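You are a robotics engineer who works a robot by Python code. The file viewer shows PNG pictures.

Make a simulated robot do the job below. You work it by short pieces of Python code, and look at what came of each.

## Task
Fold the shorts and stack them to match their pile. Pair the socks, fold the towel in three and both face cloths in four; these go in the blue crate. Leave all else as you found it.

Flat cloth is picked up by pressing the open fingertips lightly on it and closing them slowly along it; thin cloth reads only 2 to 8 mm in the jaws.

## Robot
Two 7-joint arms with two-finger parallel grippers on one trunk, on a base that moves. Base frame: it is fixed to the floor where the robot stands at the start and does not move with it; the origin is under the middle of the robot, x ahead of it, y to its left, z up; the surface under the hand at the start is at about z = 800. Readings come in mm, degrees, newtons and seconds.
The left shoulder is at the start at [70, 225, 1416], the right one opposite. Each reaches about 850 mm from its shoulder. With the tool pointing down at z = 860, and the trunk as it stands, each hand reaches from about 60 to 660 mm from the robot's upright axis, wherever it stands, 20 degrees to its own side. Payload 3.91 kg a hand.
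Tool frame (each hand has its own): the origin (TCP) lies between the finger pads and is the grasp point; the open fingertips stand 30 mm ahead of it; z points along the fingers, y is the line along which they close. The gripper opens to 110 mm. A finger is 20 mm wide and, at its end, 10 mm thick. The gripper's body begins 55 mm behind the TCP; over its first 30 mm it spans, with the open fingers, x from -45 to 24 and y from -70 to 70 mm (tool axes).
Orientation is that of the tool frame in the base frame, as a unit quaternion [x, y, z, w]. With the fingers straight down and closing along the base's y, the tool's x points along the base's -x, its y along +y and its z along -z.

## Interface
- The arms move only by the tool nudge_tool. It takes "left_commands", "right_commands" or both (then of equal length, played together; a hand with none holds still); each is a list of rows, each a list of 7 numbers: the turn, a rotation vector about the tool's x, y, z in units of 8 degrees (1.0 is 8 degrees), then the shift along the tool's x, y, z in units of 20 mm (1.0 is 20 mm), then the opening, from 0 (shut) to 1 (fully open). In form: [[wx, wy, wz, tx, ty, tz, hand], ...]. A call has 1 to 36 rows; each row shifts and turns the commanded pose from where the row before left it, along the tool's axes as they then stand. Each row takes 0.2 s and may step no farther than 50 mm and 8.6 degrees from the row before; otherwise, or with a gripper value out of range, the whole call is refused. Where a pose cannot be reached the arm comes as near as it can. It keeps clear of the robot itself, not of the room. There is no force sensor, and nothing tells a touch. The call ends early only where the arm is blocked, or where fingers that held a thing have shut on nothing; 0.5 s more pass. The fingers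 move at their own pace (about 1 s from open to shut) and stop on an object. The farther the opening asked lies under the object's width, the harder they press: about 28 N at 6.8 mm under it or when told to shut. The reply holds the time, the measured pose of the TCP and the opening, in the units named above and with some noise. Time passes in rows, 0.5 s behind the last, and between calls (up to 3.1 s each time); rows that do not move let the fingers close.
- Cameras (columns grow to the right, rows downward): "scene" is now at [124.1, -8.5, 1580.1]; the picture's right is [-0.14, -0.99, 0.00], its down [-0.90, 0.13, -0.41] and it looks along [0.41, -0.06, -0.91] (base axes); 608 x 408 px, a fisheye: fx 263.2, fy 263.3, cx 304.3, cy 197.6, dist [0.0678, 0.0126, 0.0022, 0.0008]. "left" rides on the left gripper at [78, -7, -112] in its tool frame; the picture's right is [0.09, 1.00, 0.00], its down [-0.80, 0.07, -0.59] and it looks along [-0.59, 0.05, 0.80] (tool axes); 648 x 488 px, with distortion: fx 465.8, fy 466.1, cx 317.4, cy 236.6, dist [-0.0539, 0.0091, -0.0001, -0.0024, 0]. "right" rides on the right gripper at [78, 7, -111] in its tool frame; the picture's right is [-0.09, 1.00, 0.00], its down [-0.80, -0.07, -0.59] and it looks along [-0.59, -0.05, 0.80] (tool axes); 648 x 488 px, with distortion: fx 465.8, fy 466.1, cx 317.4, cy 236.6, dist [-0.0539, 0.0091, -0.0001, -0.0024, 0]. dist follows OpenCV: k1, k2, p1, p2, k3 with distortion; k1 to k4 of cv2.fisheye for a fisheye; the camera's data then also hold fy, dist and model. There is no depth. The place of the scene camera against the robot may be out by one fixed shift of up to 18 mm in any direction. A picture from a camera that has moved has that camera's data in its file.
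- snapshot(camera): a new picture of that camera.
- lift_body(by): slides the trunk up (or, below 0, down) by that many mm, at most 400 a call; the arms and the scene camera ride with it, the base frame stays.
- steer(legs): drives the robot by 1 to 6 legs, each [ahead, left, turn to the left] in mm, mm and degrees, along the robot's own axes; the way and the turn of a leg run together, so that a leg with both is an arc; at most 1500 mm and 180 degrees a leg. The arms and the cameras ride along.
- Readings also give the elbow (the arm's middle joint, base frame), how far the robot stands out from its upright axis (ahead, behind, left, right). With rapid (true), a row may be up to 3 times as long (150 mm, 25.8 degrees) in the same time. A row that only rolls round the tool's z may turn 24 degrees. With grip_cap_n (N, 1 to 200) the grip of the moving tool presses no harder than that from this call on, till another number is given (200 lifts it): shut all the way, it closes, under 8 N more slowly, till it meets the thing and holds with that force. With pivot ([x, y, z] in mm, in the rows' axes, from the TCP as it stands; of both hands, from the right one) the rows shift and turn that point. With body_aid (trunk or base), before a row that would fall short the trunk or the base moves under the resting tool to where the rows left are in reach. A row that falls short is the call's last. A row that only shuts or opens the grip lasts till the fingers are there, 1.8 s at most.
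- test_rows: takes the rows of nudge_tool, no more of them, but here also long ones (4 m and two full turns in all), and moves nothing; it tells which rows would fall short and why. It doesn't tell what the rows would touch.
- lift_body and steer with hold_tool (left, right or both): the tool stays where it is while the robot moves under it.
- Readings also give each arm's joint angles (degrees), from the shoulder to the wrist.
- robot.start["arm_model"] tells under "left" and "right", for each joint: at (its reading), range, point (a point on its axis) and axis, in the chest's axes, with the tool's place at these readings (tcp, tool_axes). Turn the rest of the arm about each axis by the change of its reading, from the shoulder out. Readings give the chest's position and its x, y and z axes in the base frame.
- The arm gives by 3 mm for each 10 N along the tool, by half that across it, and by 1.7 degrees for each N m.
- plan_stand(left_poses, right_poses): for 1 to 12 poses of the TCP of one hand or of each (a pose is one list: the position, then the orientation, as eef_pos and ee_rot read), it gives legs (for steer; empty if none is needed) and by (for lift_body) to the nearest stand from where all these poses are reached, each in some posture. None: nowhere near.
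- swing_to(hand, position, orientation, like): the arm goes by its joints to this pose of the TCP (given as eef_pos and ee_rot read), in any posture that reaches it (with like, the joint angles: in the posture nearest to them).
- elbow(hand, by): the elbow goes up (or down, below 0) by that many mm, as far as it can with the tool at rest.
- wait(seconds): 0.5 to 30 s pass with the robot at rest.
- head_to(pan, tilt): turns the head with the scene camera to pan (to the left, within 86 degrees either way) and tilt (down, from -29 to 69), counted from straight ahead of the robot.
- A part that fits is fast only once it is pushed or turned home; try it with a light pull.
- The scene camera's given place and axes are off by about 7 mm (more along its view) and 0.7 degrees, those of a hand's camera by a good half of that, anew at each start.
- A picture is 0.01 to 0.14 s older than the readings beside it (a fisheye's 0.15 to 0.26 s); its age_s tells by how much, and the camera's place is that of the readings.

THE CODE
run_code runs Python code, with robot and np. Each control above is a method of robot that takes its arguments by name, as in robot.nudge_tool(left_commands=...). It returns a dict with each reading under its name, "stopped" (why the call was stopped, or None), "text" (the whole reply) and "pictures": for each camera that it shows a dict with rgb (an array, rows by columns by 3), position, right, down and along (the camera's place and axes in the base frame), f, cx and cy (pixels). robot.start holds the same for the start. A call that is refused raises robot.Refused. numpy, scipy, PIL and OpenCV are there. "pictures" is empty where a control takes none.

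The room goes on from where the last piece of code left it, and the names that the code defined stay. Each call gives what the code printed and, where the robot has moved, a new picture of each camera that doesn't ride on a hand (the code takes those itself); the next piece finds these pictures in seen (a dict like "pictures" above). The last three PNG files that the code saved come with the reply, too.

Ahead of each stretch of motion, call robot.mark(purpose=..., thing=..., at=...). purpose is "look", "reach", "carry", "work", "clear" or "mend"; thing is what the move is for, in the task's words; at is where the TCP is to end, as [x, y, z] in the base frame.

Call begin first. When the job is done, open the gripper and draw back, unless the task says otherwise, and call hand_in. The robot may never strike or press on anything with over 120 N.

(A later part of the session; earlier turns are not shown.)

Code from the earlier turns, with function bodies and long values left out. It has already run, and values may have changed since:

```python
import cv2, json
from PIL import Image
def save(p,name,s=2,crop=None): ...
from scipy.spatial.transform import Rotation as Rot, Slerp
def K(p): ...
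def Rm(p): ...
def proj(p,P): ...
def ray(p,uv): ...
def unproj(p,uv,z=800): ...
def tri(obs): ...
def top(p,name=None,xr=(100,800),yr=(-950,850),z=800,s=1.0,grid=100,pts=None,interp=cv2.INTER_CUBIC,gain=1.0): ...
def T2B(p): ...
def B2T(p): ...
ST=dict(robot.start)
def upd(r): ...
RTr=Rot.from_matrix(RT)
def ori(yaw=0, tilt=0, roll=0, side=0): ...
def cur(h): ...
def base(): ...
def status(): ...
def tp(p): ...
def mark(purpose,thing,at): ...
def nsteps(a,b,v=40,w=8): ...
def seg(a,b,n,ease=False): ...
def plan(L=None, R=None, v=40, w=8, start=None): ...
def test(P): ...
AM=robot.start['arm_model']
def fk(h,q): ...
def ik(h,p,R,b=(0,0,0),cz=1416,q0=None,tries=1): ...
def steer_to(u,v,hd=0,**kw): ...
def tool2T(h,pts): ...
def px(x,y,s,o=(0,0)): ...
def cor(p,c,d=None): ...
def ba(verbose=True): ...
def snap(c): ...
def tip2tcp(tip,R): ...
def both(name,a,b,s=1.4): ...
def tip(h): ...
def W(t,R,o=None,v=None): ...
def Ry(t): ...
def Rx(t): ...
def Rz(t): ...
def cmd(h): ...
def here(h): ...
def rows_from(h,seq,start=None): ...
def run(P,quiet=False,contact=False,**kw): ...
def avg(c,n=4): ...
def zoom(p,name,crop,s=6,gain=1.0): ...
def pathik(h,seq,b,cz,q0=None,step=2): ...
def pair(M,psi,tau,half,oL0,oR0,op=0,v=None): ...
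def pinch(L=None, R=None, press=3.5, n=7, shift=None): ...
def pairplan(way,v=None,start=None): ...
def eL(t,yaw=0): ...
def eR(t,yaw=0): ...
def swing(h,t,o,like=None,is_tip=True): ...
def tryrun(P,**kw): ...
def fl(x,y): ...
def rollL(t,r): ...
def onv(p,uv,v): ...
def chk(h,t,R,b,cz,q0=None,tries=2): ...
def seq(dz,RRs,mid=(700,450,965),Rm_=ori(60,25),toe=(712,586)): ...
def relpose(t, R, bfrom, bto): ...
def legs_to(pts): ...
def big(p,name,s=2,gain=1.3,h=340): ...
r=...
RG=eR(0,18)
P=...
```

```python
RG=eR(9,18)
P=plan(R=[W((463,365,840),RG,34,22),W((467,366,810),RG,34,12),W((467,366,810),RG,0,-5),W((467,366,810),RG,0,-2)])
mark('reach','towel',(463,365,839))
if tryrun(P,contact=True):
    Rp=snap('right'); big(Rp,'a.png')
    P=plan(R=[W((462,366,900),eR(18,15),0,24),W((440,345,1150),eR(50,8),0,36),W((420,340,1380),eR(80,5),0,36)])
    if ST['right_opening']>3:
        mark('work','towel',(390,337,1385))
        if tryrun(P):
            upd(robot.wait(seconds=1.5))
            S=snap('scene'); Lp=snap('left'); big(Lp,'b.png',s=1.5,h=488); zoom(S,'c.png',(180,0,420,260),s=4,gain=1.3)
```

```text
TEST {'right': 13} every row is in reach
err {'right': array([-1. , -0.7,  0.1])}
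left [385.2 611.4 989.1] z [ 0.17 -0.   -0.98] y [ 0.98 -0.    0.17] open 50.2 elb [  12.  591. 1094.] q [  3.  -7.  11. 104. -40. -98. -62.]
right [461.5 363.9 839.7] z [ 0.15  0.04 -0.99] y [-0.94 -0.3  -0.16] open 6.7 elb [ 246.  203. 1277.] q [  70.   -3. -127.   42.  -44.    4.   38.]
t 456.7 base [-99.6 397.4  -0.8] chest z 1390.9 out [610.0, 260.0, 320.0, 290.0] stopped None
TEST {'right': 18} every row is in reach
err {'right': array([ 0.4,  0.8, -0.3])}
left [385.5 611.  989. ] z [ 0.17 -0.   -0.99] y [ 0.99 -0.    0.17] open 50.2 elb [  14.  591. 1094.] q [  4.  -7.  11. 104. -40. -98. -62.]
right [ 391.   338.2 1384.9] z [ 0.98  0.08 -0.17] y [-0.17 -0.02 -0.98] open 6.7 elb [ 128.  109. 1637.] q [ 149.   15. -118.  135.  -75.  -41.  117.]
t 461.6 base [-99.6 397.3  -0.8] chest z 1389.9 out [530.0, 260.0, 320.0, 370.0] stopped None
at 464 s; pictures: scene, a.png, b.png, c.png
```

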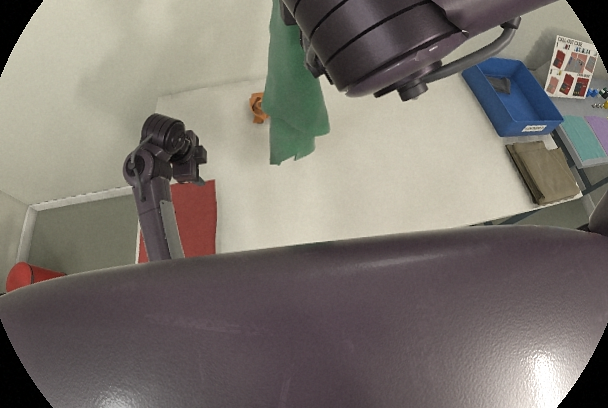

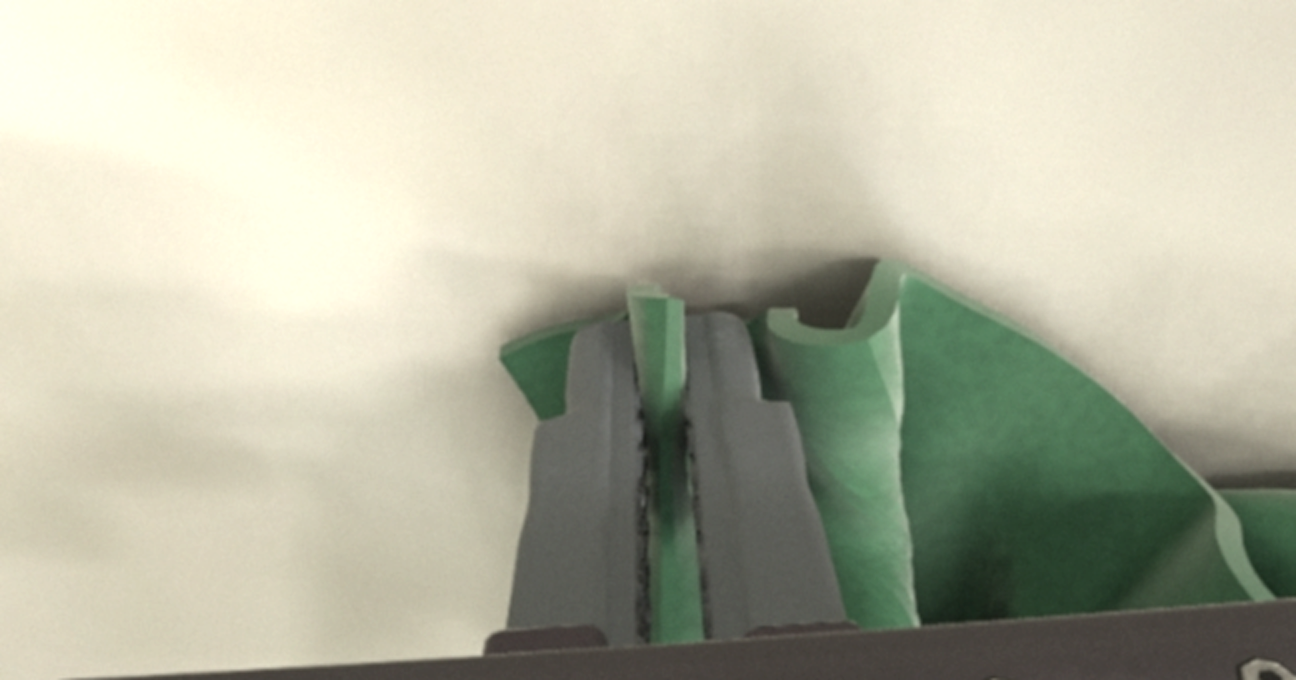

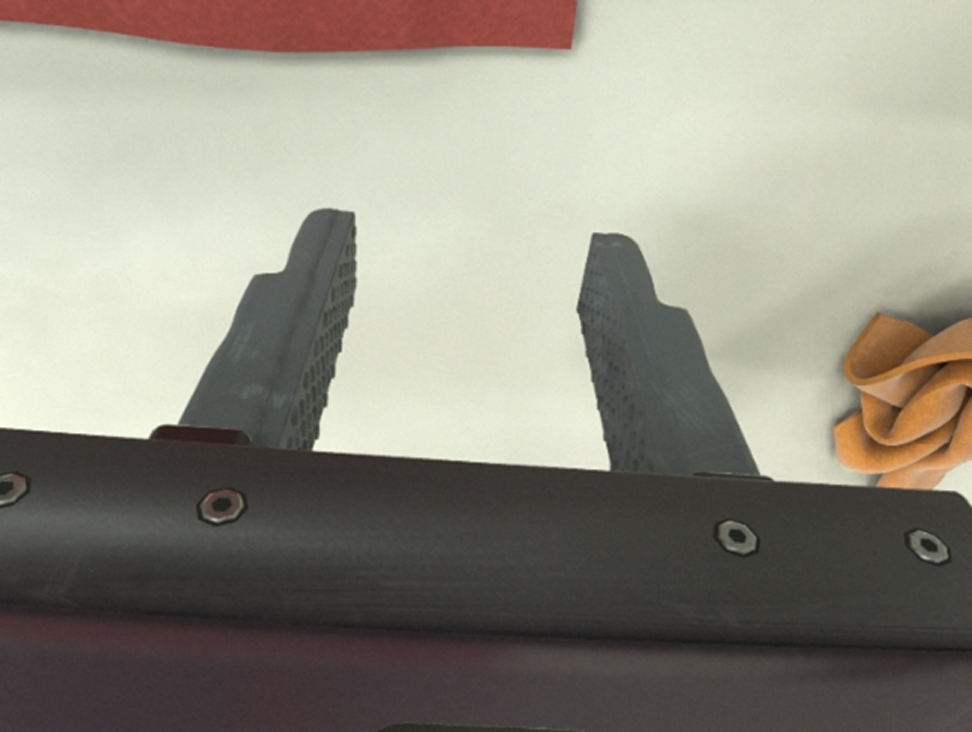

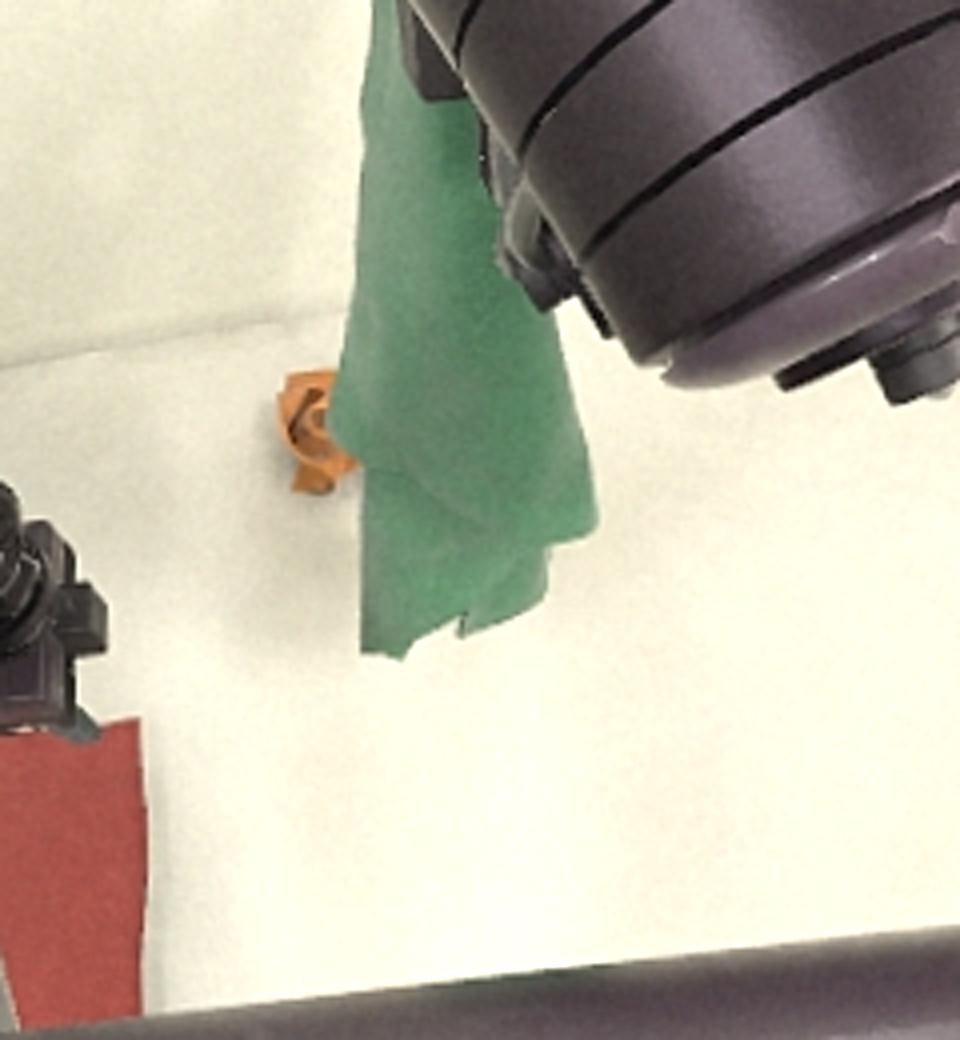

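```python
mark('reach','towel',(400,430,1080))
r=upd(robot.elbow(hand='right',by=-480)); print(r['text'][:300]); status()
P=plan(L=[W((385,570,1040),ori(-80,65),50,36)])
if tryrun(P):
    S=snap('scene'); Lp=snap('left'); big(Lp,'b.png',s=2,h=400); zoom(S,'c.png',(180,0,420,260),s=4,gain=1.3)
```

```text
Traceback (most recent call last):
  File "code124", line 2, in <module>
    r=upd(robot.elbow(hand='right',by=-480)); print(r['text'][:300]); status()
          ~~~~~~~~~~~^^^^^^^^^^^^^^^^^^^^^^
Refused: -480 is not a number from -400 to 400
at 464 s; pictures: none, as the robot has not moved
```

```python
r=upd(robot.elbow(hand='right',by=-400)); print(r['text'][:300]); status()
P=plan(L=[W((385,570,1040),ori(-80,65),50,36)])
if tryrun(P):
    S=snap('scene'); Lp=snap('left'); big(Lp,'b.png',s=2,h=400); zoom(S,'c.png',(180,0,420,260),s=4,gain=1.3)
```

```text
time: 468.5
left_eef_pos: [484.7, 535.2, 989.4]
left_ee_rot: [0.764, 0.64, 0.055, 0.068]
left_opening: 50.2
left_joint angles: [3.6, -7.0, 11.1, 104.5, -39.8, -98.7, -61.7]
left_elbow: [115.0, 579.0, 1093.0]
right_eef_pos: [442.5, 265.4, 1385.7]
right_ee_rot: [-0.517, 0.565, -0.476, 0.432]
right_ope
left [384.4 611.2 989.4] z [ 0.17 -0.   -0.98] y [ 0.98 -0.    0.17] open 50.2 elb [  13.  590. 1093.] q [  4.  -7.  11. 104. -40. -99. -62.]
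right [ 389.7  338.2 1385.7] z [ 0.98  0.08 -0.17] y [-0.17 -0.02 -0.98] open 6.7 elb [ 162.   83. 1602.] q [ 139.   20. -110.  135.  -84.  -45.  114.]
t 468.5 base [-99.6 397.3  -0.8] chest z 1389.5 out [520.0, 260.0, 320.0, 390.0] stopped None
TEST {'left': 9} left hand would fall short: row 5, 6, 7, 8, 9 (row 5: the arm would meet the robot's body; short by 7.0 mm and 7.0 degrees; another posture of the arm reaches the last pose; with body_aid the robot looks for a place from which the rows are in reach)
at 469 s; pictures: scene
```

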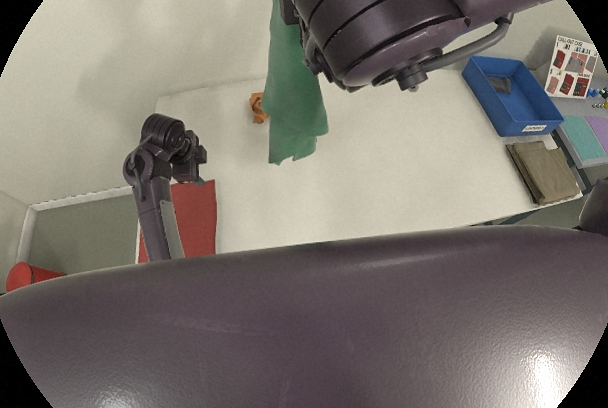

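```python
def sols(h,t,R,b=None,cz=None,n=40):
    b=base() if b is None else b; cz=ST['chest position'][2] if cz is None else cz
    out=[]
    rg=np.array(AM[h]['range'])
    for i in range(n):
        q0=rg[:,0]+np.random.rand(7)*(rg[:,1]-rg[:,0]); q0[0]=np.random.uniform(-40,100); q0[1]=np.random.uniform(0,70); q0[2]=np.random.uniform(-90,40)
        e,q=ik(h,tip2tcp(np.array(t,float),R),R,b,cz,q0,1)
        if e<1: out.append(q)
    out=sorted(out,key=lambda q:(np.sign(q[5]),q[2]))
    res=[]
    for q in out:
        if not res or np.abs(q-res[-1]).max()>18: res.append(q)
    return np.array(res).astype(int)
np.set_printoptions(linewidth=200)
for t,R_ in [((385,570,1040),ori(-80,65)),((410,390,1080),ori(-80,90)),((410,390,1080),ori(-50,90)),((430,500,1380),eL(70))]:
    print(t); print(sols('left',t,R_,n=25))
```

```text
(385, 570, 1040)
[[  82   68 -122   94   -4   44   54]
 [  56   70  -86   93  -24   42   42]
 [  38   67  -61   92  -37   39   34]
 [  22   59  -34   89  -57   32   23]
 [  14   42   -8   83  -80   16   11]]
(410, 390, 1080)
[[  72   40 -128   84   44   34   80]
 [  44   47  -79   88   -1   42   51]
 [  29   41  -53   86  -27   39   34]
 [  18   27  -24   81  -58   28   15]
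 [  16   12   -4   75  -78   12    3]]
(410, 390, 1080)
[[  -8  -19   17   99  -68  -13  -10]
 [  51   48 -107  103   40    3   56]
 [  10   43  -52  106    7   10   35]
 [  -4   30  -29  105  -14    9   22]
 [ -10   14  -12  104  -34    5   10]]
(430, 500, 1380)
[[ 138   34 -107  133  -81  -33   99]
 [  72   40  -74  134   64 -104  -76]
 [  58   37  -57  136   44 -101  -69]
 [  38   23  -32  137    0  -99  -51]
 [  34   13  -23  136  -23  -99  -41]
 [  31   -4  -11  135  -56 -103  -28]]
at 469 s; pictures: none, as the robot has not moved
```

```python
def fkT(h,q,b=None,cz=None):
    b=base() if b is None else b; cz=ST['chest position'][2] if cz is None else cz
    a,B,pts=fk(h,q); Rb=Rz(b[2]); o=np.array([b[0],b[1],cz])
    f=lambda x: Rb.apply(np.array(x)+[2.6,0,0])+o
    return f(a),Rb*Rot.from_matrix(B),[f(x) for x in pts]
def jpath(h,q1,n=8,q0=None):
    q0=np.array(ST[h+'_joint angles']) if q0 is None else np.array(q0,float)
    for s in np.linspace(0,1,n+1):
        p_,R_,pts=fkT(h,q0+(np.array(q1)-q0)*s); print((p_+R_.apply([0,0,30])).round(),R_.apply([0,0,1]).round(2),'elb',pts[3].round())
e,q1=chk('left',(385,570,1040),ori(-80,65),base(),1389.5,q0=[30,62,-48,90,-45,36,28]); print(e,q1)
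jpath('left',q1)
```

```text
0.0 [ 29.  64. -48.  91. -46.  37.  29.]
[386. 608. 963.] [ 0.18 -0.   -0.98] elb [  11.  587. 1094.]
[457. 587. 994.] [ 0.44 -0.05 -0.9 ] elb [  29.  631. 1095.]
[ 502.  556. 1023.] [ 0.61 -0.16 -0.77] elb [  45.  674. 1103.]
[ 522.  522. 1043.] [ 0.68 -0.32 -0.66] elb [  58.  716. 1118.]
[ 518.  496. 1050.] [ 0.66 -0.49 -0.58] elb [  68.  757. 1140.]
[ 497.  485. 1046.] [ 0.56 -0.64 -0.53] elb [  74.  794. 1167.]
[ 463.  494. 1038.] [ 0.42 -0.76 -0.5 ] elb [  74.  828. 1198.]
[ 423.  523. 1033.] [ 0.28 -0.84 -0.47] elb [  69.  858. 1233.]
[ 380.  568. 1038.] [ 0.15 -0.9  -0.42] elb [  59.  882. 1270.]
at 469 s; pictures: none, as the robot has not moved
```

```python
RT=ori(-80,65)
opts={'a':[W((430,640,1000),eL(40),50,36),W((385,570,1040),RT,50,36)],
'b':[W((450,620,1020),eL(50)*Rot.from_euler('y',-10,degrees=True),50,36),W((385,570,1040),RT,50,36)],
'c':[W((385,570,1040),ori(-60,65),50,36)],
'd':[W((420,590,1020),ori(-30,50,-45),50,36),W((385,570,1040),RT,50,36)],
'e':[W((420,590,1020),ori(-30,50,45),50,36),W((385,570,1040),RT,50,36)],
'f':[W((380,660,1000),ori(-80,35),50,36),W((385,570,1040),RT,50,36)]}
for k,o in opts.items():
    print(k,end=' '); r=test(plan(L=o+[W((410,390,1080),ori(-80,90),50,36)]))
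```

```text
a Traceback (most recent call last):
  File "code18", line 5, in here
    p,R=cmd(h); return (p,R,OPEN[h])
        ~~~^^^
  File "code18", line 3, in cmd
    def cmd(h): return CMD[h] if CMD[h] is not None else cur(h)
                                                         ~~~^^^
  File "code5", line 12, in cur
    return B2T(ST[h+'_eef_pos']), RTr.inv()*Rot.from_quat(ST[h+'_ee_rot'])
           ~~~^^^^^^^^^^^^^^^^^^
  File "code4", line 9, in B2T
    def B2T(p): return np.asarray(p,float)@RT
                       ~~~~~~~~~~~~~~~~~~~^~~
ValueError: matmul: Input operand 1 does not have enough dimensions (has 0, gufunc core with signature (n?,k),(k,m?)->(n?,m?) requires 1)
at 469 s; pictures: none, as the robot has not moved
```

```python
RT=RTr.as_matrix(); status(); print(tip('left'))
GL=ori(-80,65)
opts={'a':[W((430,640,1000),eL(40),50,36),W((385,570,1040),GL,50,36)],
'b':[W((450,620,1020),eL(50)*Rot.from_euler('y',-10,degrees=True),50,36),W((385,570,1040),GL,50,36)],
'c':[W((385,570,1040),ori(-60,65),50,36)],
'd':[W((420,590,1020),ori(-30,50,-45),50,36),W((385,570,1040),GL,50,36)],
'e':[W((420,590,1020),ori(-30,50,45),50,36),W((385,570,1040),GL,50,36)],
'f':[W((380,660,1000),ori(-80,35),50,36),W((385,570,1040),GL,50,36)]}
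for k,o in opts.items():
    print(k,end=' '); r=test(plan(L=o+[W((410,390,1080),ori(-80,90),50,36)]))
```

```text
left [384.4 611.2 989.4] z [ 0.17 -0.   -0.98] y [ 0.98 -0.    0.17] open 50.2 elb [  13.  590. 1093.] q [  4.  -7.  11. 104. -40. -99. -62.]
right [ 389.7  338.2 1385.7] z [ 0.98  0.08 -0.17] y [-0.17 -0.02 -0.98] open 6.7 elb [ 162.   83. 1602.] q [ 139.   20. -110.  135.  -84.  -45.  114.]
t 468.5 base [-99.6 397.3  -0.8] chest z 1389.5 out [520.0, 260.0, 320.0, 390.0] stopped None
[389.62384106 611.13785617 959.85850671]
a TEST {'left': 20} every row is in reach
b TEST {'left': 21} every row is in reach
c TEST {'left': 14} left hand would fall short: row 6, 7, 8, 9, 10, 11, 12, 13, 14 (row 6: the arm would meet the robot's body; short by 7.0 mm and 7.0 degrees; another posture of the arm reaches the last pose; with body_aid the robot looks for a place from which the rows are in reach)
d TEST {'left': 32} left hand would fall short: row 9, 10, 11, 12, 13, 14, 15, 19, 20, 21, 22, 23, 24, 25, 26, 27, 28, 29, 30, 31, 32 (row 9: the arm would meet the robot's body; short by 4.0 mm and 8.0 degrees; another posture of the arm reaches the last pose; with body_aid the robot looks for a place from which the rows are in reach)
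e TEST {'left': 18} left hand would fall short: row 3, 4, 5, 6, 10, 11, 12, 13, 14, 15, 16, 17, 18 (row 3: the arm would meet the robot's body; short by 9.0 mm and 7.0 degrees; another posture of the arm reaches the last pose; with body_aid the robot looks for a place from which the rows are in reach)
f TEST {'left': 15} left hand would fall short: row 5, 6, 7, 8, 9, 10, 11, 12, 13, 14, 15 (row 5: joint 6 at its end (1 is at the shoulder); short by 15.0 mm and 7.0 degrees; another posture of the arm reaches the last pose; with body_aid the robot looks for a place from which the rows are in reach)
at 471 s; pictures: scene
```

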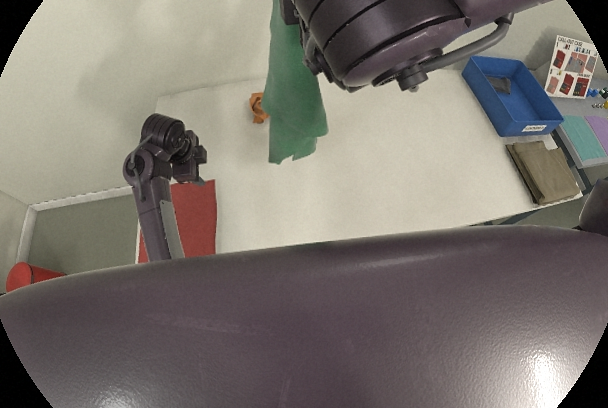

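```python
mark('reach','towel',(400,430,1080))
if run(plan(L=opts['a'])):
    S=avg('scene',3); Lp=avg('left',2); big(Lp,'b.png',s=2,h=400); zoom(S,'c.png',(180,0,420,260),s=4,gain=1.3)
```

```text
err {'left': array([ 0.6, -0.8, -1. ])}
left [ 380.9  596.  1051.7] z [ 0.16 -0.89 -0.42] y [0.98 0.18 0.  ] open 50.2 elb [  46.  821. 1175.] q [ 12.  42.  -7.  85. -79.  16.  12.]
right [ 390.5  339.  1385.3] z [ 0.98  0.08 -0.17] y [-0.17 -0.02 -0.98] open 6.7 elb [ 162.   84. 1603.] q [ 139.   20. -110.  135.  -84.  -45.  114.]
t 475.0 base [-99.6 397.4  -0.8] chest z 1390.3 out [520.0, 260.0, 500.0, 380.0] stopped None
at 477 s; pictures: scene, b.png, c.png
```

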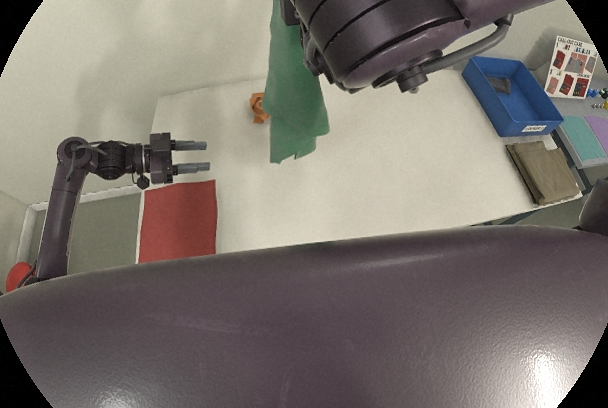

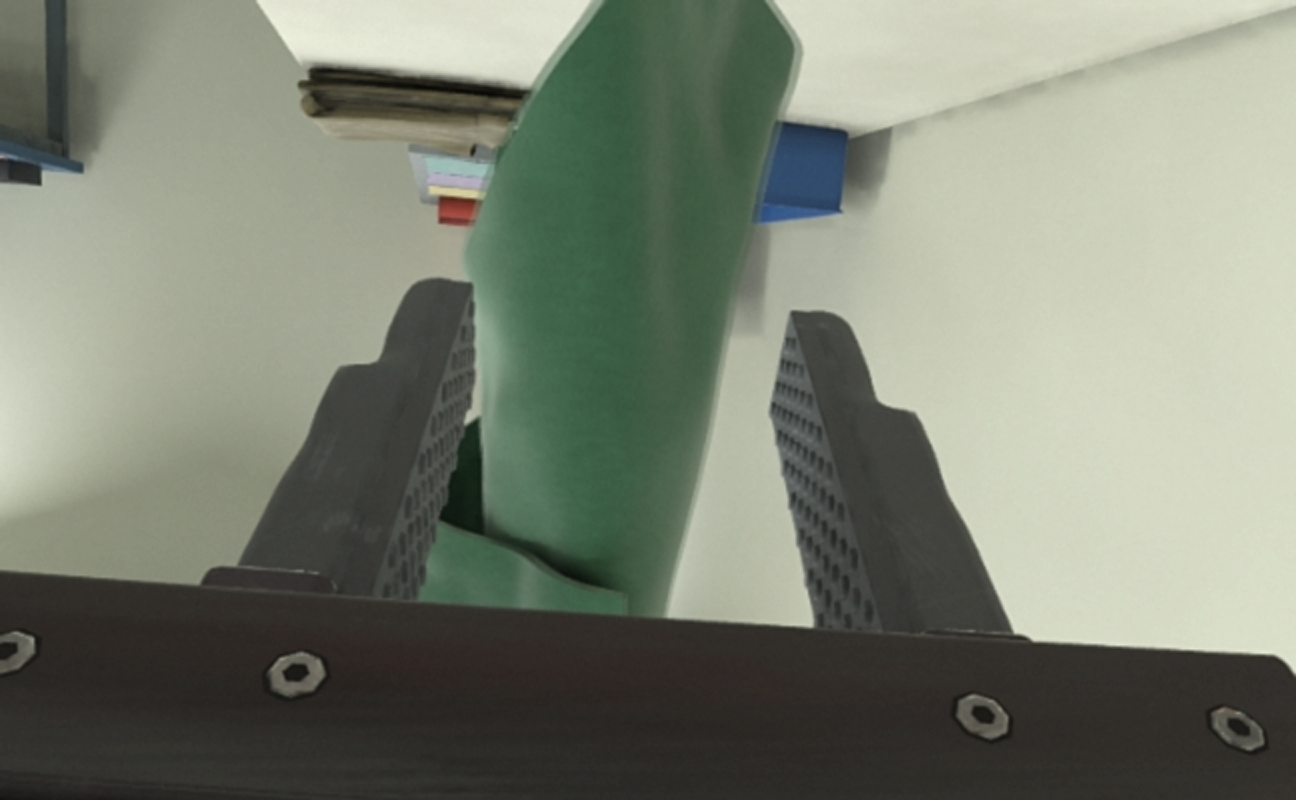

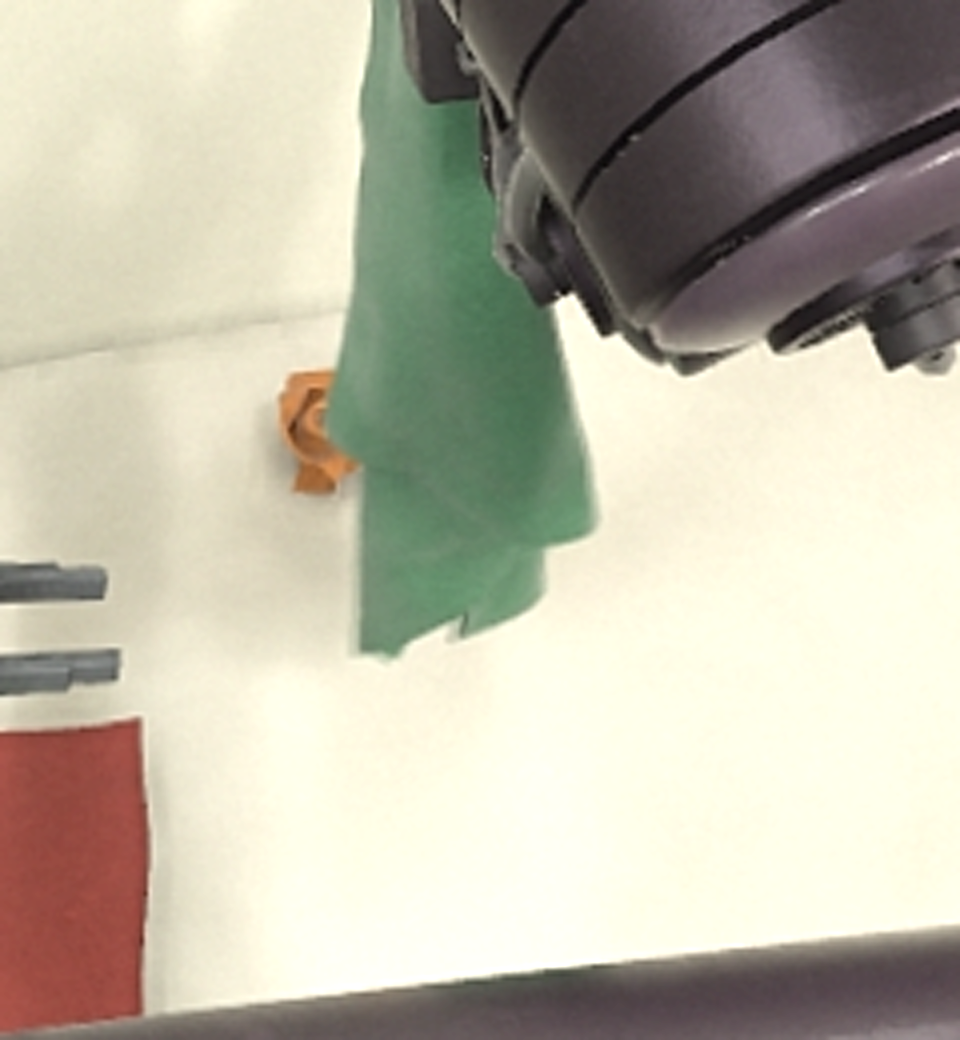

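```python
S=avg('scene',6); Lp=avg('left',4); Rp=avg('right',2)
big(Rp,'a.png',s=1.6,h=400)
uvc=px(627,594,2)
rr=ray(Lp,uvc)[0]; o=np.array(Lp['position'])
im=cv2.resize(S['rgb'][40:170,240:340],None,fx=8,fy=8,interpolation=cv2.INTER_CUBIC); im=np.clip(im*1.3,0,255).astype(np.uint8)
for d in range(260,400,20):
    X=o+rr*d; q=(proj(S,X)[0]-[240,40]+.5)*8; print(d,X.round(),q.round()); cv2.circle(im,(int(q[0]),int(q[1])),3,(255,0,0),-1); cv2.putText(im,str(d),(int(q[0])-10,int(q[1])-8),0,0.4,(255,255,0),1)
Image.fromarray(im).save('b.png')
for nm,uv in [('A',(800,50)),('bulge',(465,255)),('edge1',(440,520)),('edge2',(520,550))]:
    rr=ray(Lp,px(*uv,2))[0]; print(nm,[(o+rr*d).round() for d in (300,340,380)])
```

```text
260 [ 408.  482. 1114.] [-29. 655.]
280 [ 413.  464. 1120.] [ 35. 616.]
300 [ 417.  445. 1127.] [100. 577.]
320 [ 421.  427. 1133.] [165. 538.]
340 [ 426.  409. 1140.] [232. 500.]
360 [ 430.  390. 1147.] [300. 461.]
380 [ 434.  372. 1153.] [369. 423.]
A [array([455., 448., 959.]), array([469., 412., 949.]), array([483., 376., 940.])]
bulge [array([ 363.,  421., 1025.]), array([ 364.,  381., 1025.]), array([ 366.,  342., 1024.])]
edge1 [array([ 358.,  432., 1107.]), array([ 359.,  393., 1118.]), array([ 360.,  355., 1128.])]
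edge2 [array([ 383.,  436., 1116.]), array([ 387.,  398., 1127.]), array([ 391.,  360., 1139.])]
at 479 s; pictures: a.png, b.png
```

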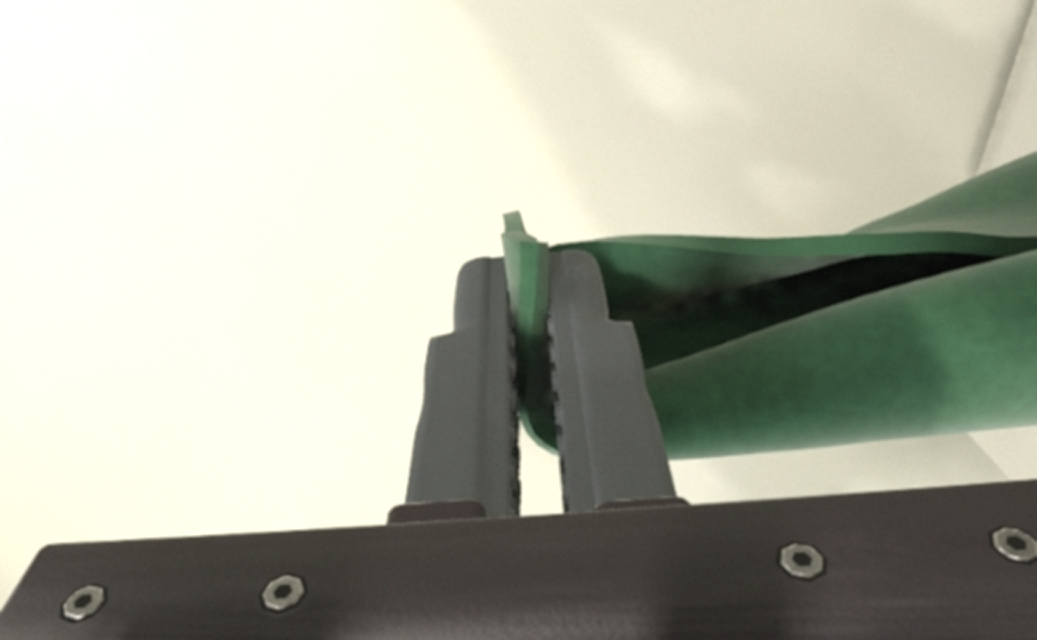

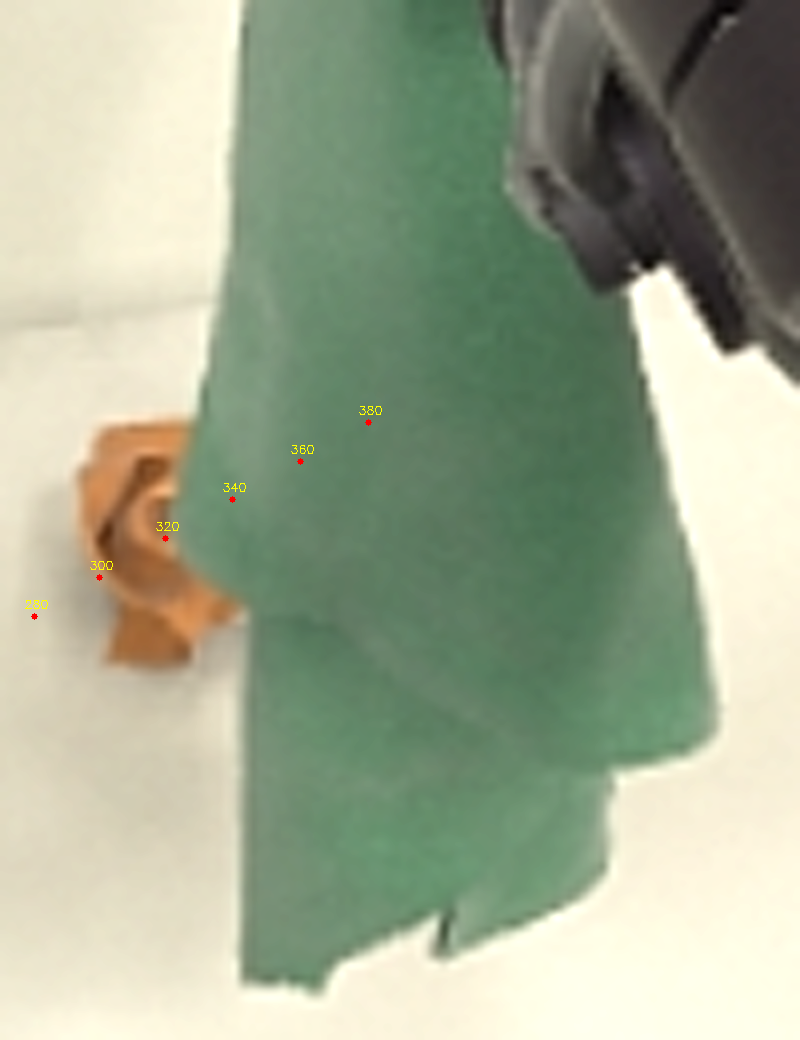

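```python
print(sols('right',(470,350,1370),eR(80,65),n=25))
for tl in (80,60):
    P=plan(R=[W((470,350,1370),eR(tl,65),0,-14)],L=[W((392,530,1120),ori(-85,80),34,-14)])
    r=test(P)
```

```text
[[ 43  21  -2 103 -79  -6 -31]
 [ 89  63 -83 110 -16  19  -2]
 [ 72  60 -61 109 -27  17  -7]
 [ 53  49 -34 108 -46  12 -17]
 [ 45  34 -14 105 -65   3 -26]]
TEST {'left': 14, 'right': 14} every row is in reach
TEST {'left': 14, 'right': 14} every row is in reach
at 479 s; pictures: scene
```

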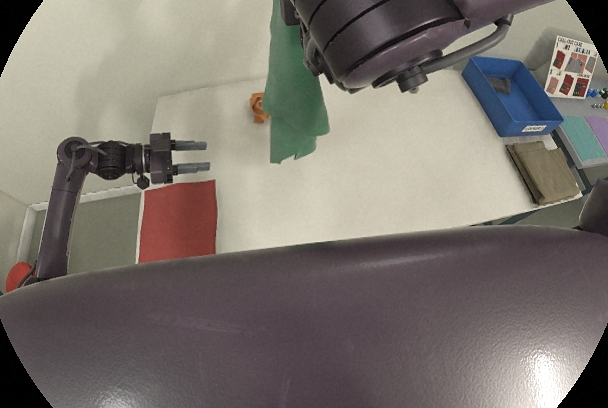

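```python
P=plan(R=[W((470,350,1370),eR(80,65),0,-14)],L=[W((392,520,1115),ori(-85,80),34,-14)])
mark('reach','towel',(400,400,1130))
if run(P):
    upd(robot.wait(seconds=2))
    S=avg('scene',3); Lp=avg('left',2); big(Lp,'b.png',s=2,h=360); zoom(S,'c.png',(200,20,400,220),s=5,gain=1.3)
```

```text
err {'left': array([ 0.9, -0.3,  0.3]), 'right': array([ 0.6, -0.6, -0.9])}
left [ 390.3  549.1 1120.5] z [ 0.08 -0.98 -0.18] y [1.   0.08 0.  ] open 35.3 elb [  68.  833. 1197.] q [ 20.  46. -19.  88. -70.  35.  19.]
right [ 458.1  322.7 1374.3] z [ 0.42  0.89 -0.17] y [-0.07 -0.16 -0.98] open 6.7 elb [ 107.  -84. 1461.] q [ 120.   62. -122.  112.    3.   20.    8.]
t 482.7 base [-99.6 397.4  -0.8] chest z 1391.0 out [600.0, 260.0, 510.0, 560.0] stopped None
at 487 s; pictures: scene, b.png, c.png
```

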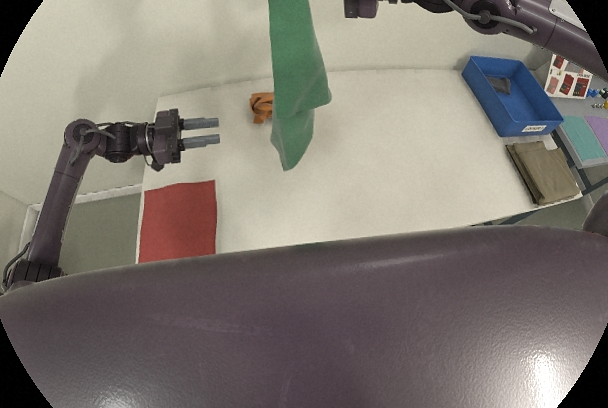

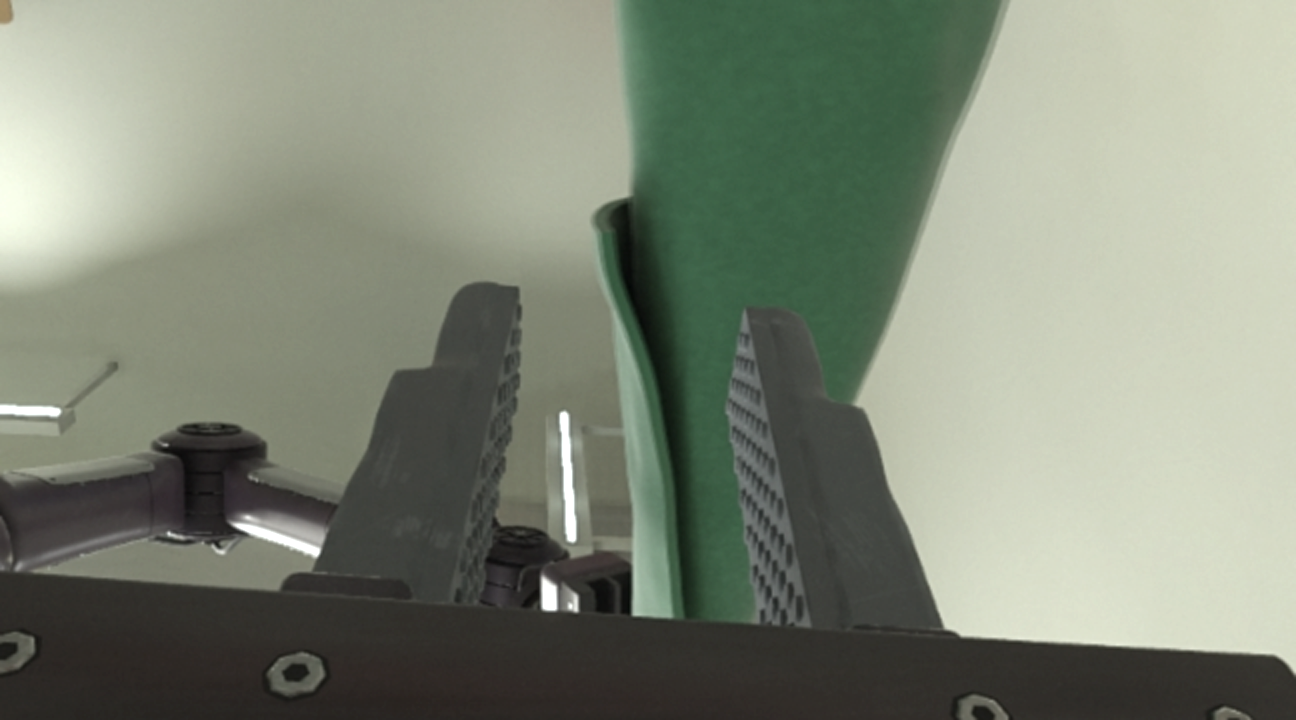

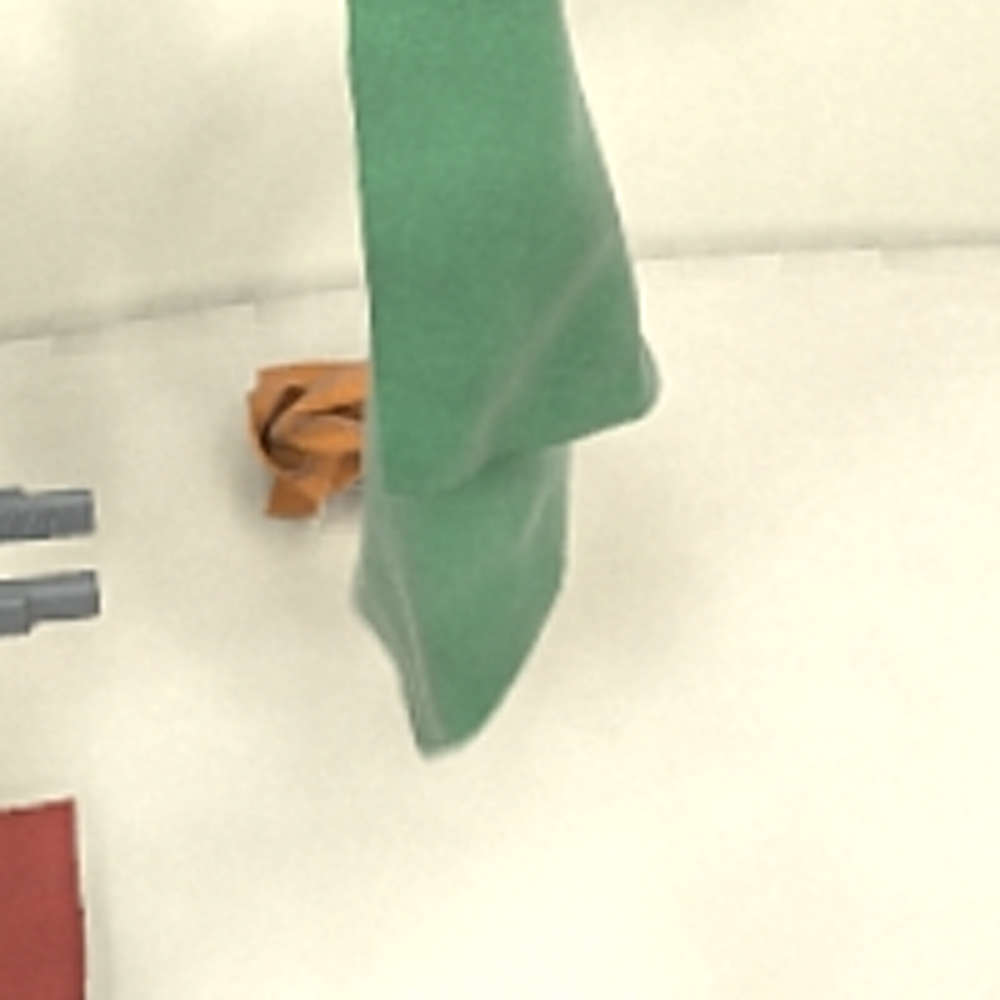

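```python
S=avg('scene',6); Lp=avg('left',4)
def epi(pa,uv,pb,ds,name=None,crop=None,s=4,gain=1.3):
    rr=ray(pa,uv)[0]; o=np.array(pa['position'])
    im=cv2.resize(pb['rgb'][crop[1]:crop[3],crop[0]:crop[2]],None,fx=s,fy=s,interpolation=cv2.INTER_CUBIC); im=np.clip(im*gain,0,255).astype(np.uint8)
    for d in ds:
        X=o+rr*d; q=(proj(pb,X)[0]-crop[:2]+.5)*s; print(d,X.round(1),q.round())
        if abs(q).max()<5000: cv2.circle(im,(int(q[0]),int(q[1])),2,(255,0,0),-1); cv2.putText(im,str(d),(int(q[0])-10,int(q[1])-8),0,0.4,(255,255,0),1)
    if name: Image.fromarray(im).save(name)
epi(S,px(382,491,5,(200,20)),Lp,range(510,620,10),'a.png',np.array([230,60,430,310]),4)
zoom(S,'b.png',(255,80,335,150),s=12,gain=1.4)
```

```text
510 [ 369.4  395.7 1152.8] [ 87. 408.]
520 [ 376.1  395.8 1145.4] [134. 362.]
530 [ 382.7  395.9 1137.9] [181. 315.]
540 [ 389.3  396.  1130.4] [229. 268.]
550 [ 395.9  396.1 1122.9] [278. 219.]
560 [ 402.5  396.2 1115.4] [328. 170.]
570 [ 409.2  396.3 1107.9] [378. 120.]
580 [ 415.8  396.4 1100.4] [430.  69.]
590 [ 422.4  396.5 1092.9] [482.  18.]
600 [ 429.   396.6 1085.4] [535. -34.]
610 [ 435.6  396.7 1077.9] [589. -87.]
at 487 s; pictures: a.png, b.png
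```

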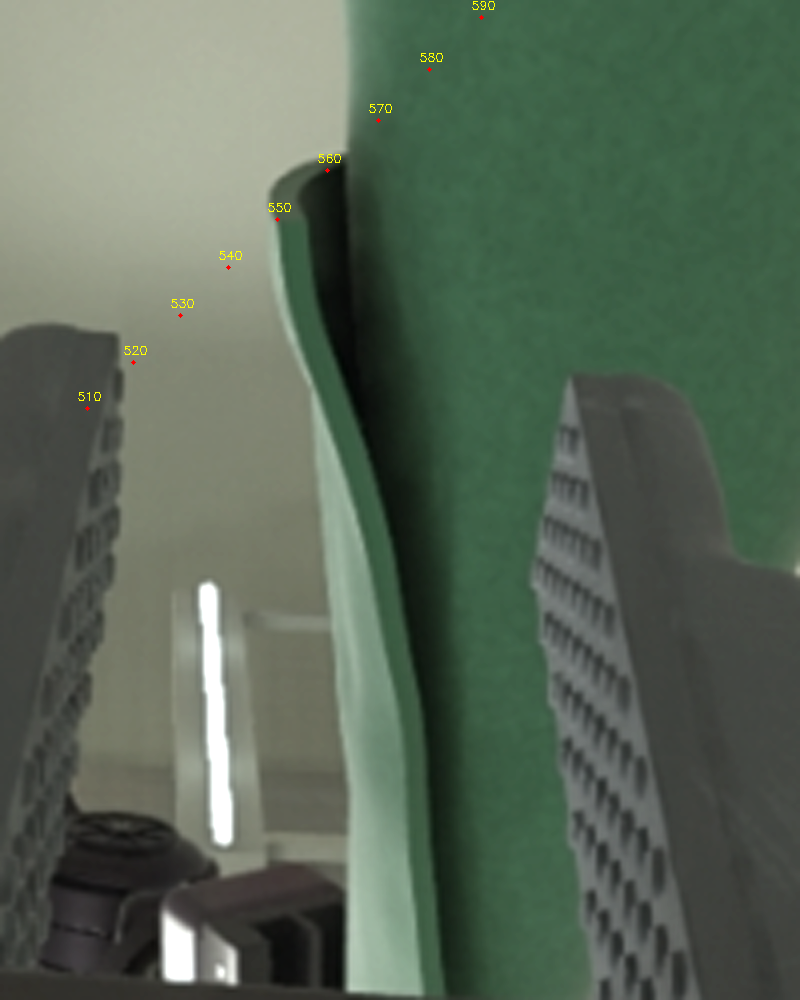

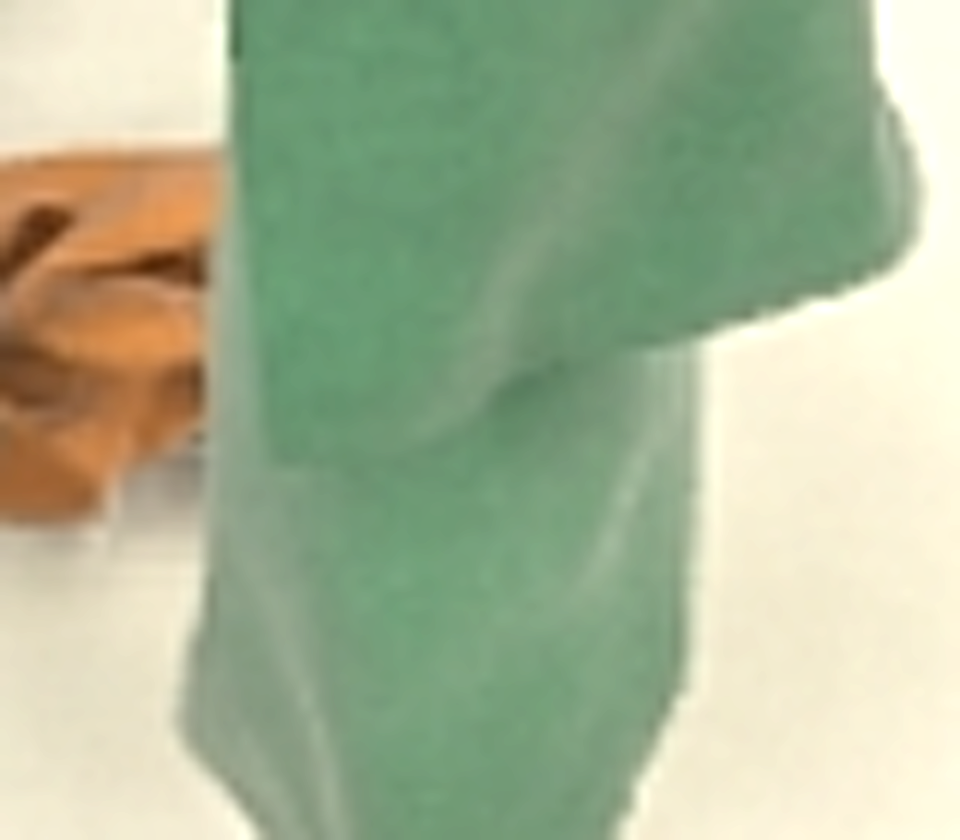

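```python
def frame(z,negx):
    z=np.array(z,float);z/=np.linalg.norm(z); x=-np.array(negx,float); x-=z*(x@z); x/=np.linalg.norm(x)
    return Rot.from_matrix(np.c_[x,np.cross(z,x),z])
C=np.array([396.5,396,1122.]); GR=frame((0.05,-0.98,-0.16),(0.25,-0.17,0.95))
zz=GR.apply([0,0,1]); ee=GR.apply([-1,0,0])
tg=C+16*ee+26*zz; print(tg)
P=plan(L=[W(tg-60*zz,GR,34,26),W(tg,GR,34,14)])
mark('reach','towel',tg-30*zz)
if tryrun(P,contact=True):
    S=avg('scene',3); Lp=avg('left',2); big(Lp,'b.png',s=2,h=360); zoom(S,'c.png',(235,70,335,160),s=10,gain=1.3)
```

```text
[ 401.799289    368.07420957 1133.13857106]
TEST {'left': 9} every row is in reach
err {'left': array([ 0.4, -1.3, -0.3])}
left [ 400.7  396.3 1137.7] z [ 0.05 -0.98 -0.17] y [ 0.97  0.09 -0.24] open 35.3 elb [ 110.  756. 1158.] q [ 26.  28. -26.  90. -65.  18.  40.]
right [ 458.   321.5 1374.3] z [ 0.42  0.89 -0.17] y [-0.07 -0.16 -0.98] open 6.7 elb [ 106.  -84. 1461.] q [ 120.   62. -122.  112.    3.   20.    8.]
t 489.7 base [-99.6 397.4  -0.8] chest z 1391.0 out [600.0, 260.0, 440.0, 560.0] stopped None
at 492 s; pictures: scene, b.png, c.png
```

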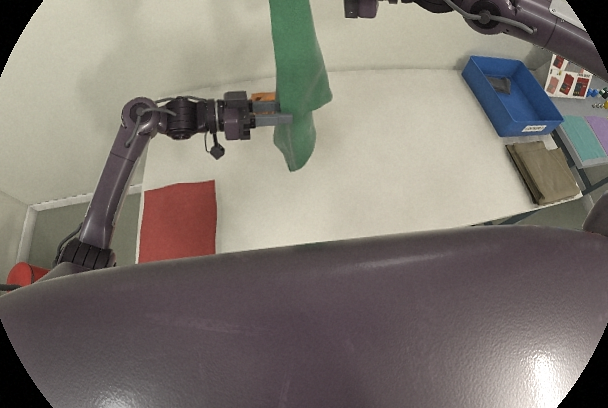

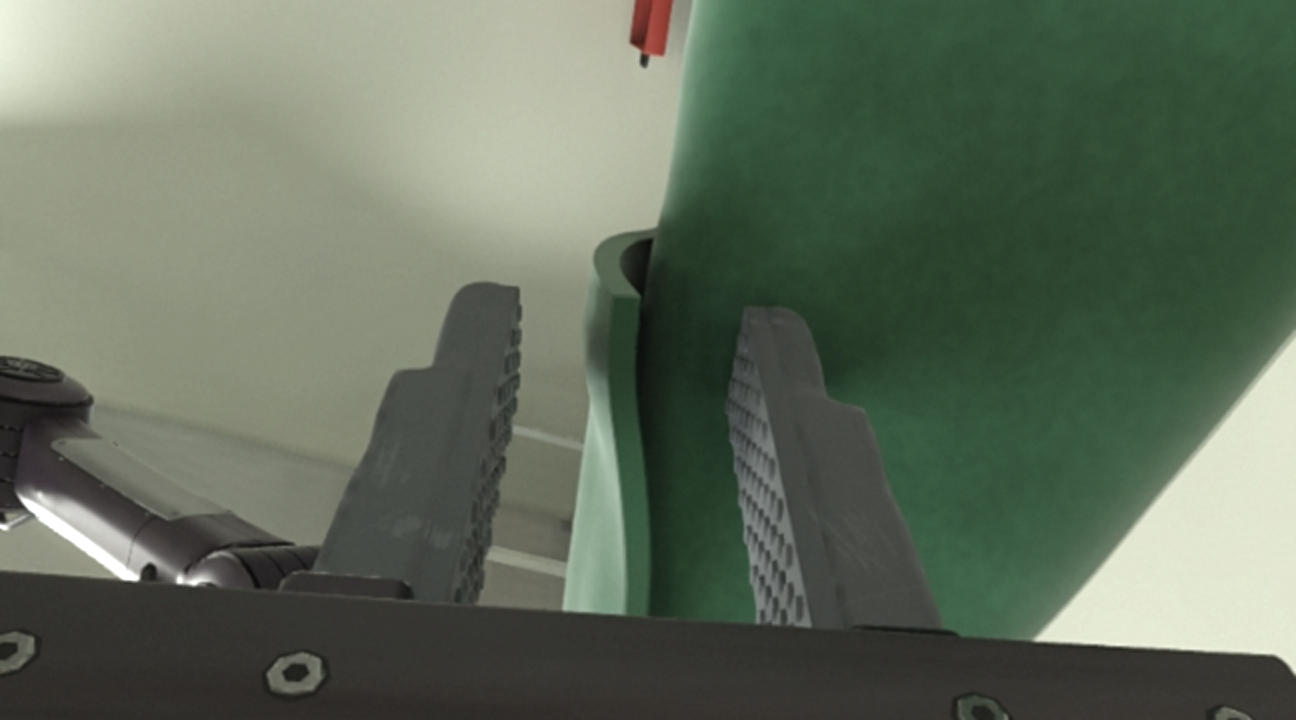

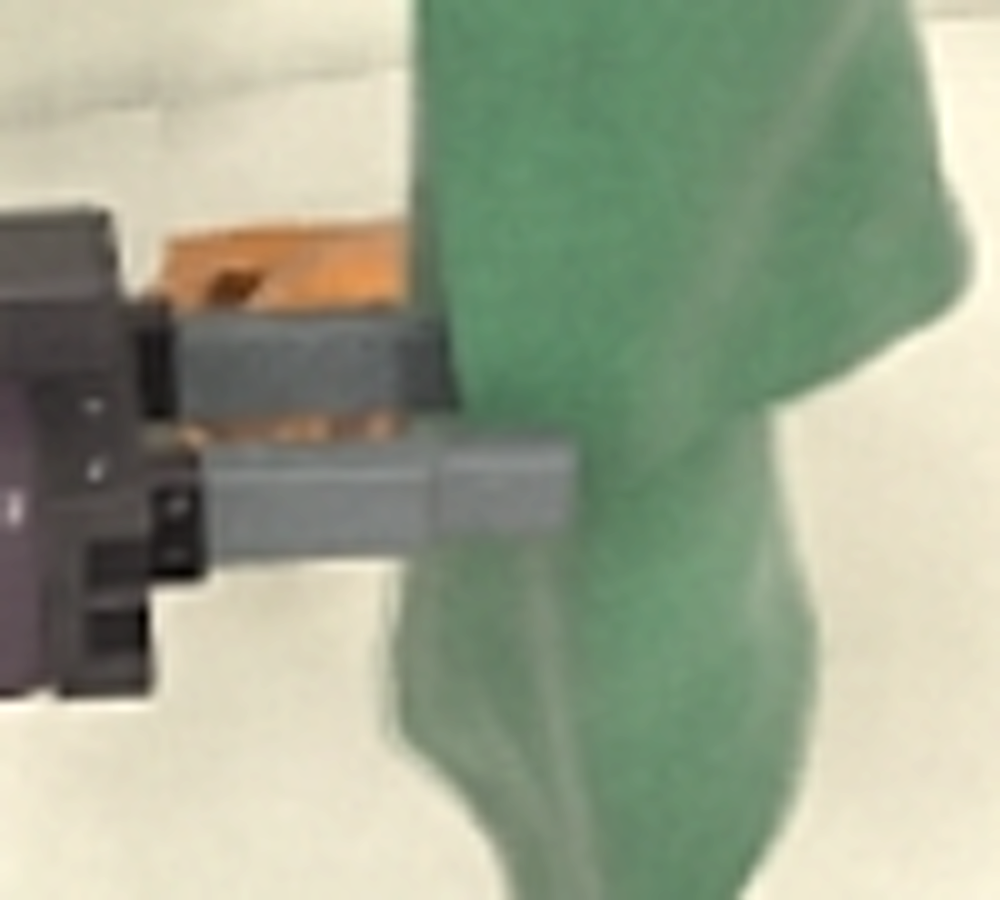

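```python
P=plan(L=[W(tg+3*zz,GR,0,-5),W(tg+3*zz,GR,0,-2)])
run(P,contact=True)
def topL(t,yaw=0,r=90): return eL(t,yaw)*Rot.from_euler('z',r,degrees=True)
def botR(t,yaw=0,r=90): return eR(t,yaw)*Rot.from_euler('z',r,degrees=True)
print(topL(70).apply([1,0,0]).round(2),botR(70).apply([1,0,0]).round(2))
for a in (60,75):
  for u_ in (480,520):
    P=plan(L=[W((u_-30,470,1200),ori(-55,55)*Rot.from_euler('z',25,degrees=True),0,24),W((u_,505,1290),eL(a),0,24),W((u_+20,440,1385),topL(a),0,24)],
           R=[W((u_,310,1335),eR(72,35),0,24),W((u_,285,1265),eR(a),0,24),W((u_-45,410,1170),botR(a),0,24)])
    print(a,u_,end=' '); r=test(P)
```

```text
err {'left': array([-0.5, -0.5, -0.6])}
left [ 399.9  394.2 1136.9] z [ 0.05 -0.98 -0.17] y [ 0.97  0.09 -0.24] open 2.9 elb [ 111.  755. 1157.] q [ 26.  28. -26.  90. -65.  18.  40.]
right [ 458.1  321.7 1374.3] z [ 0.42  0.89 -0.17] y [-0.07 -0.16 -0.98] open 6.7 elb [ 106.  -84. 1461.] q [ 120.   62. -122.  112.    3.   20.    8.]
t 495.9 base [-99.6 397.4  -0.8] chest z 1391.0 out [600.0, 260.0, 430.0, 560.0] stopped None
[0.34 0.   0.94] [-0.34  0.   -0.94]
60 480 TEST {'left': 26, 'right': 26} right hand would fall short: row 24, 25, 26 (row 24: joint 5, 7 at its end (1 is at the shoulder); short by 13.0 mm and 7.0 degrees; another posture of the arm reaches the last pose; with body_aid the robot looks for a place from which the rows are in reach)
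60 520 TEST {'left': 27, 'right': 27} every row is in reach
75 480 TEST {'left': 27, 'right': 27} every row is in reach
75 520 TEST {'left': 28, 'right': 28} every row is in reach
at 497 s; pictures: scene
```

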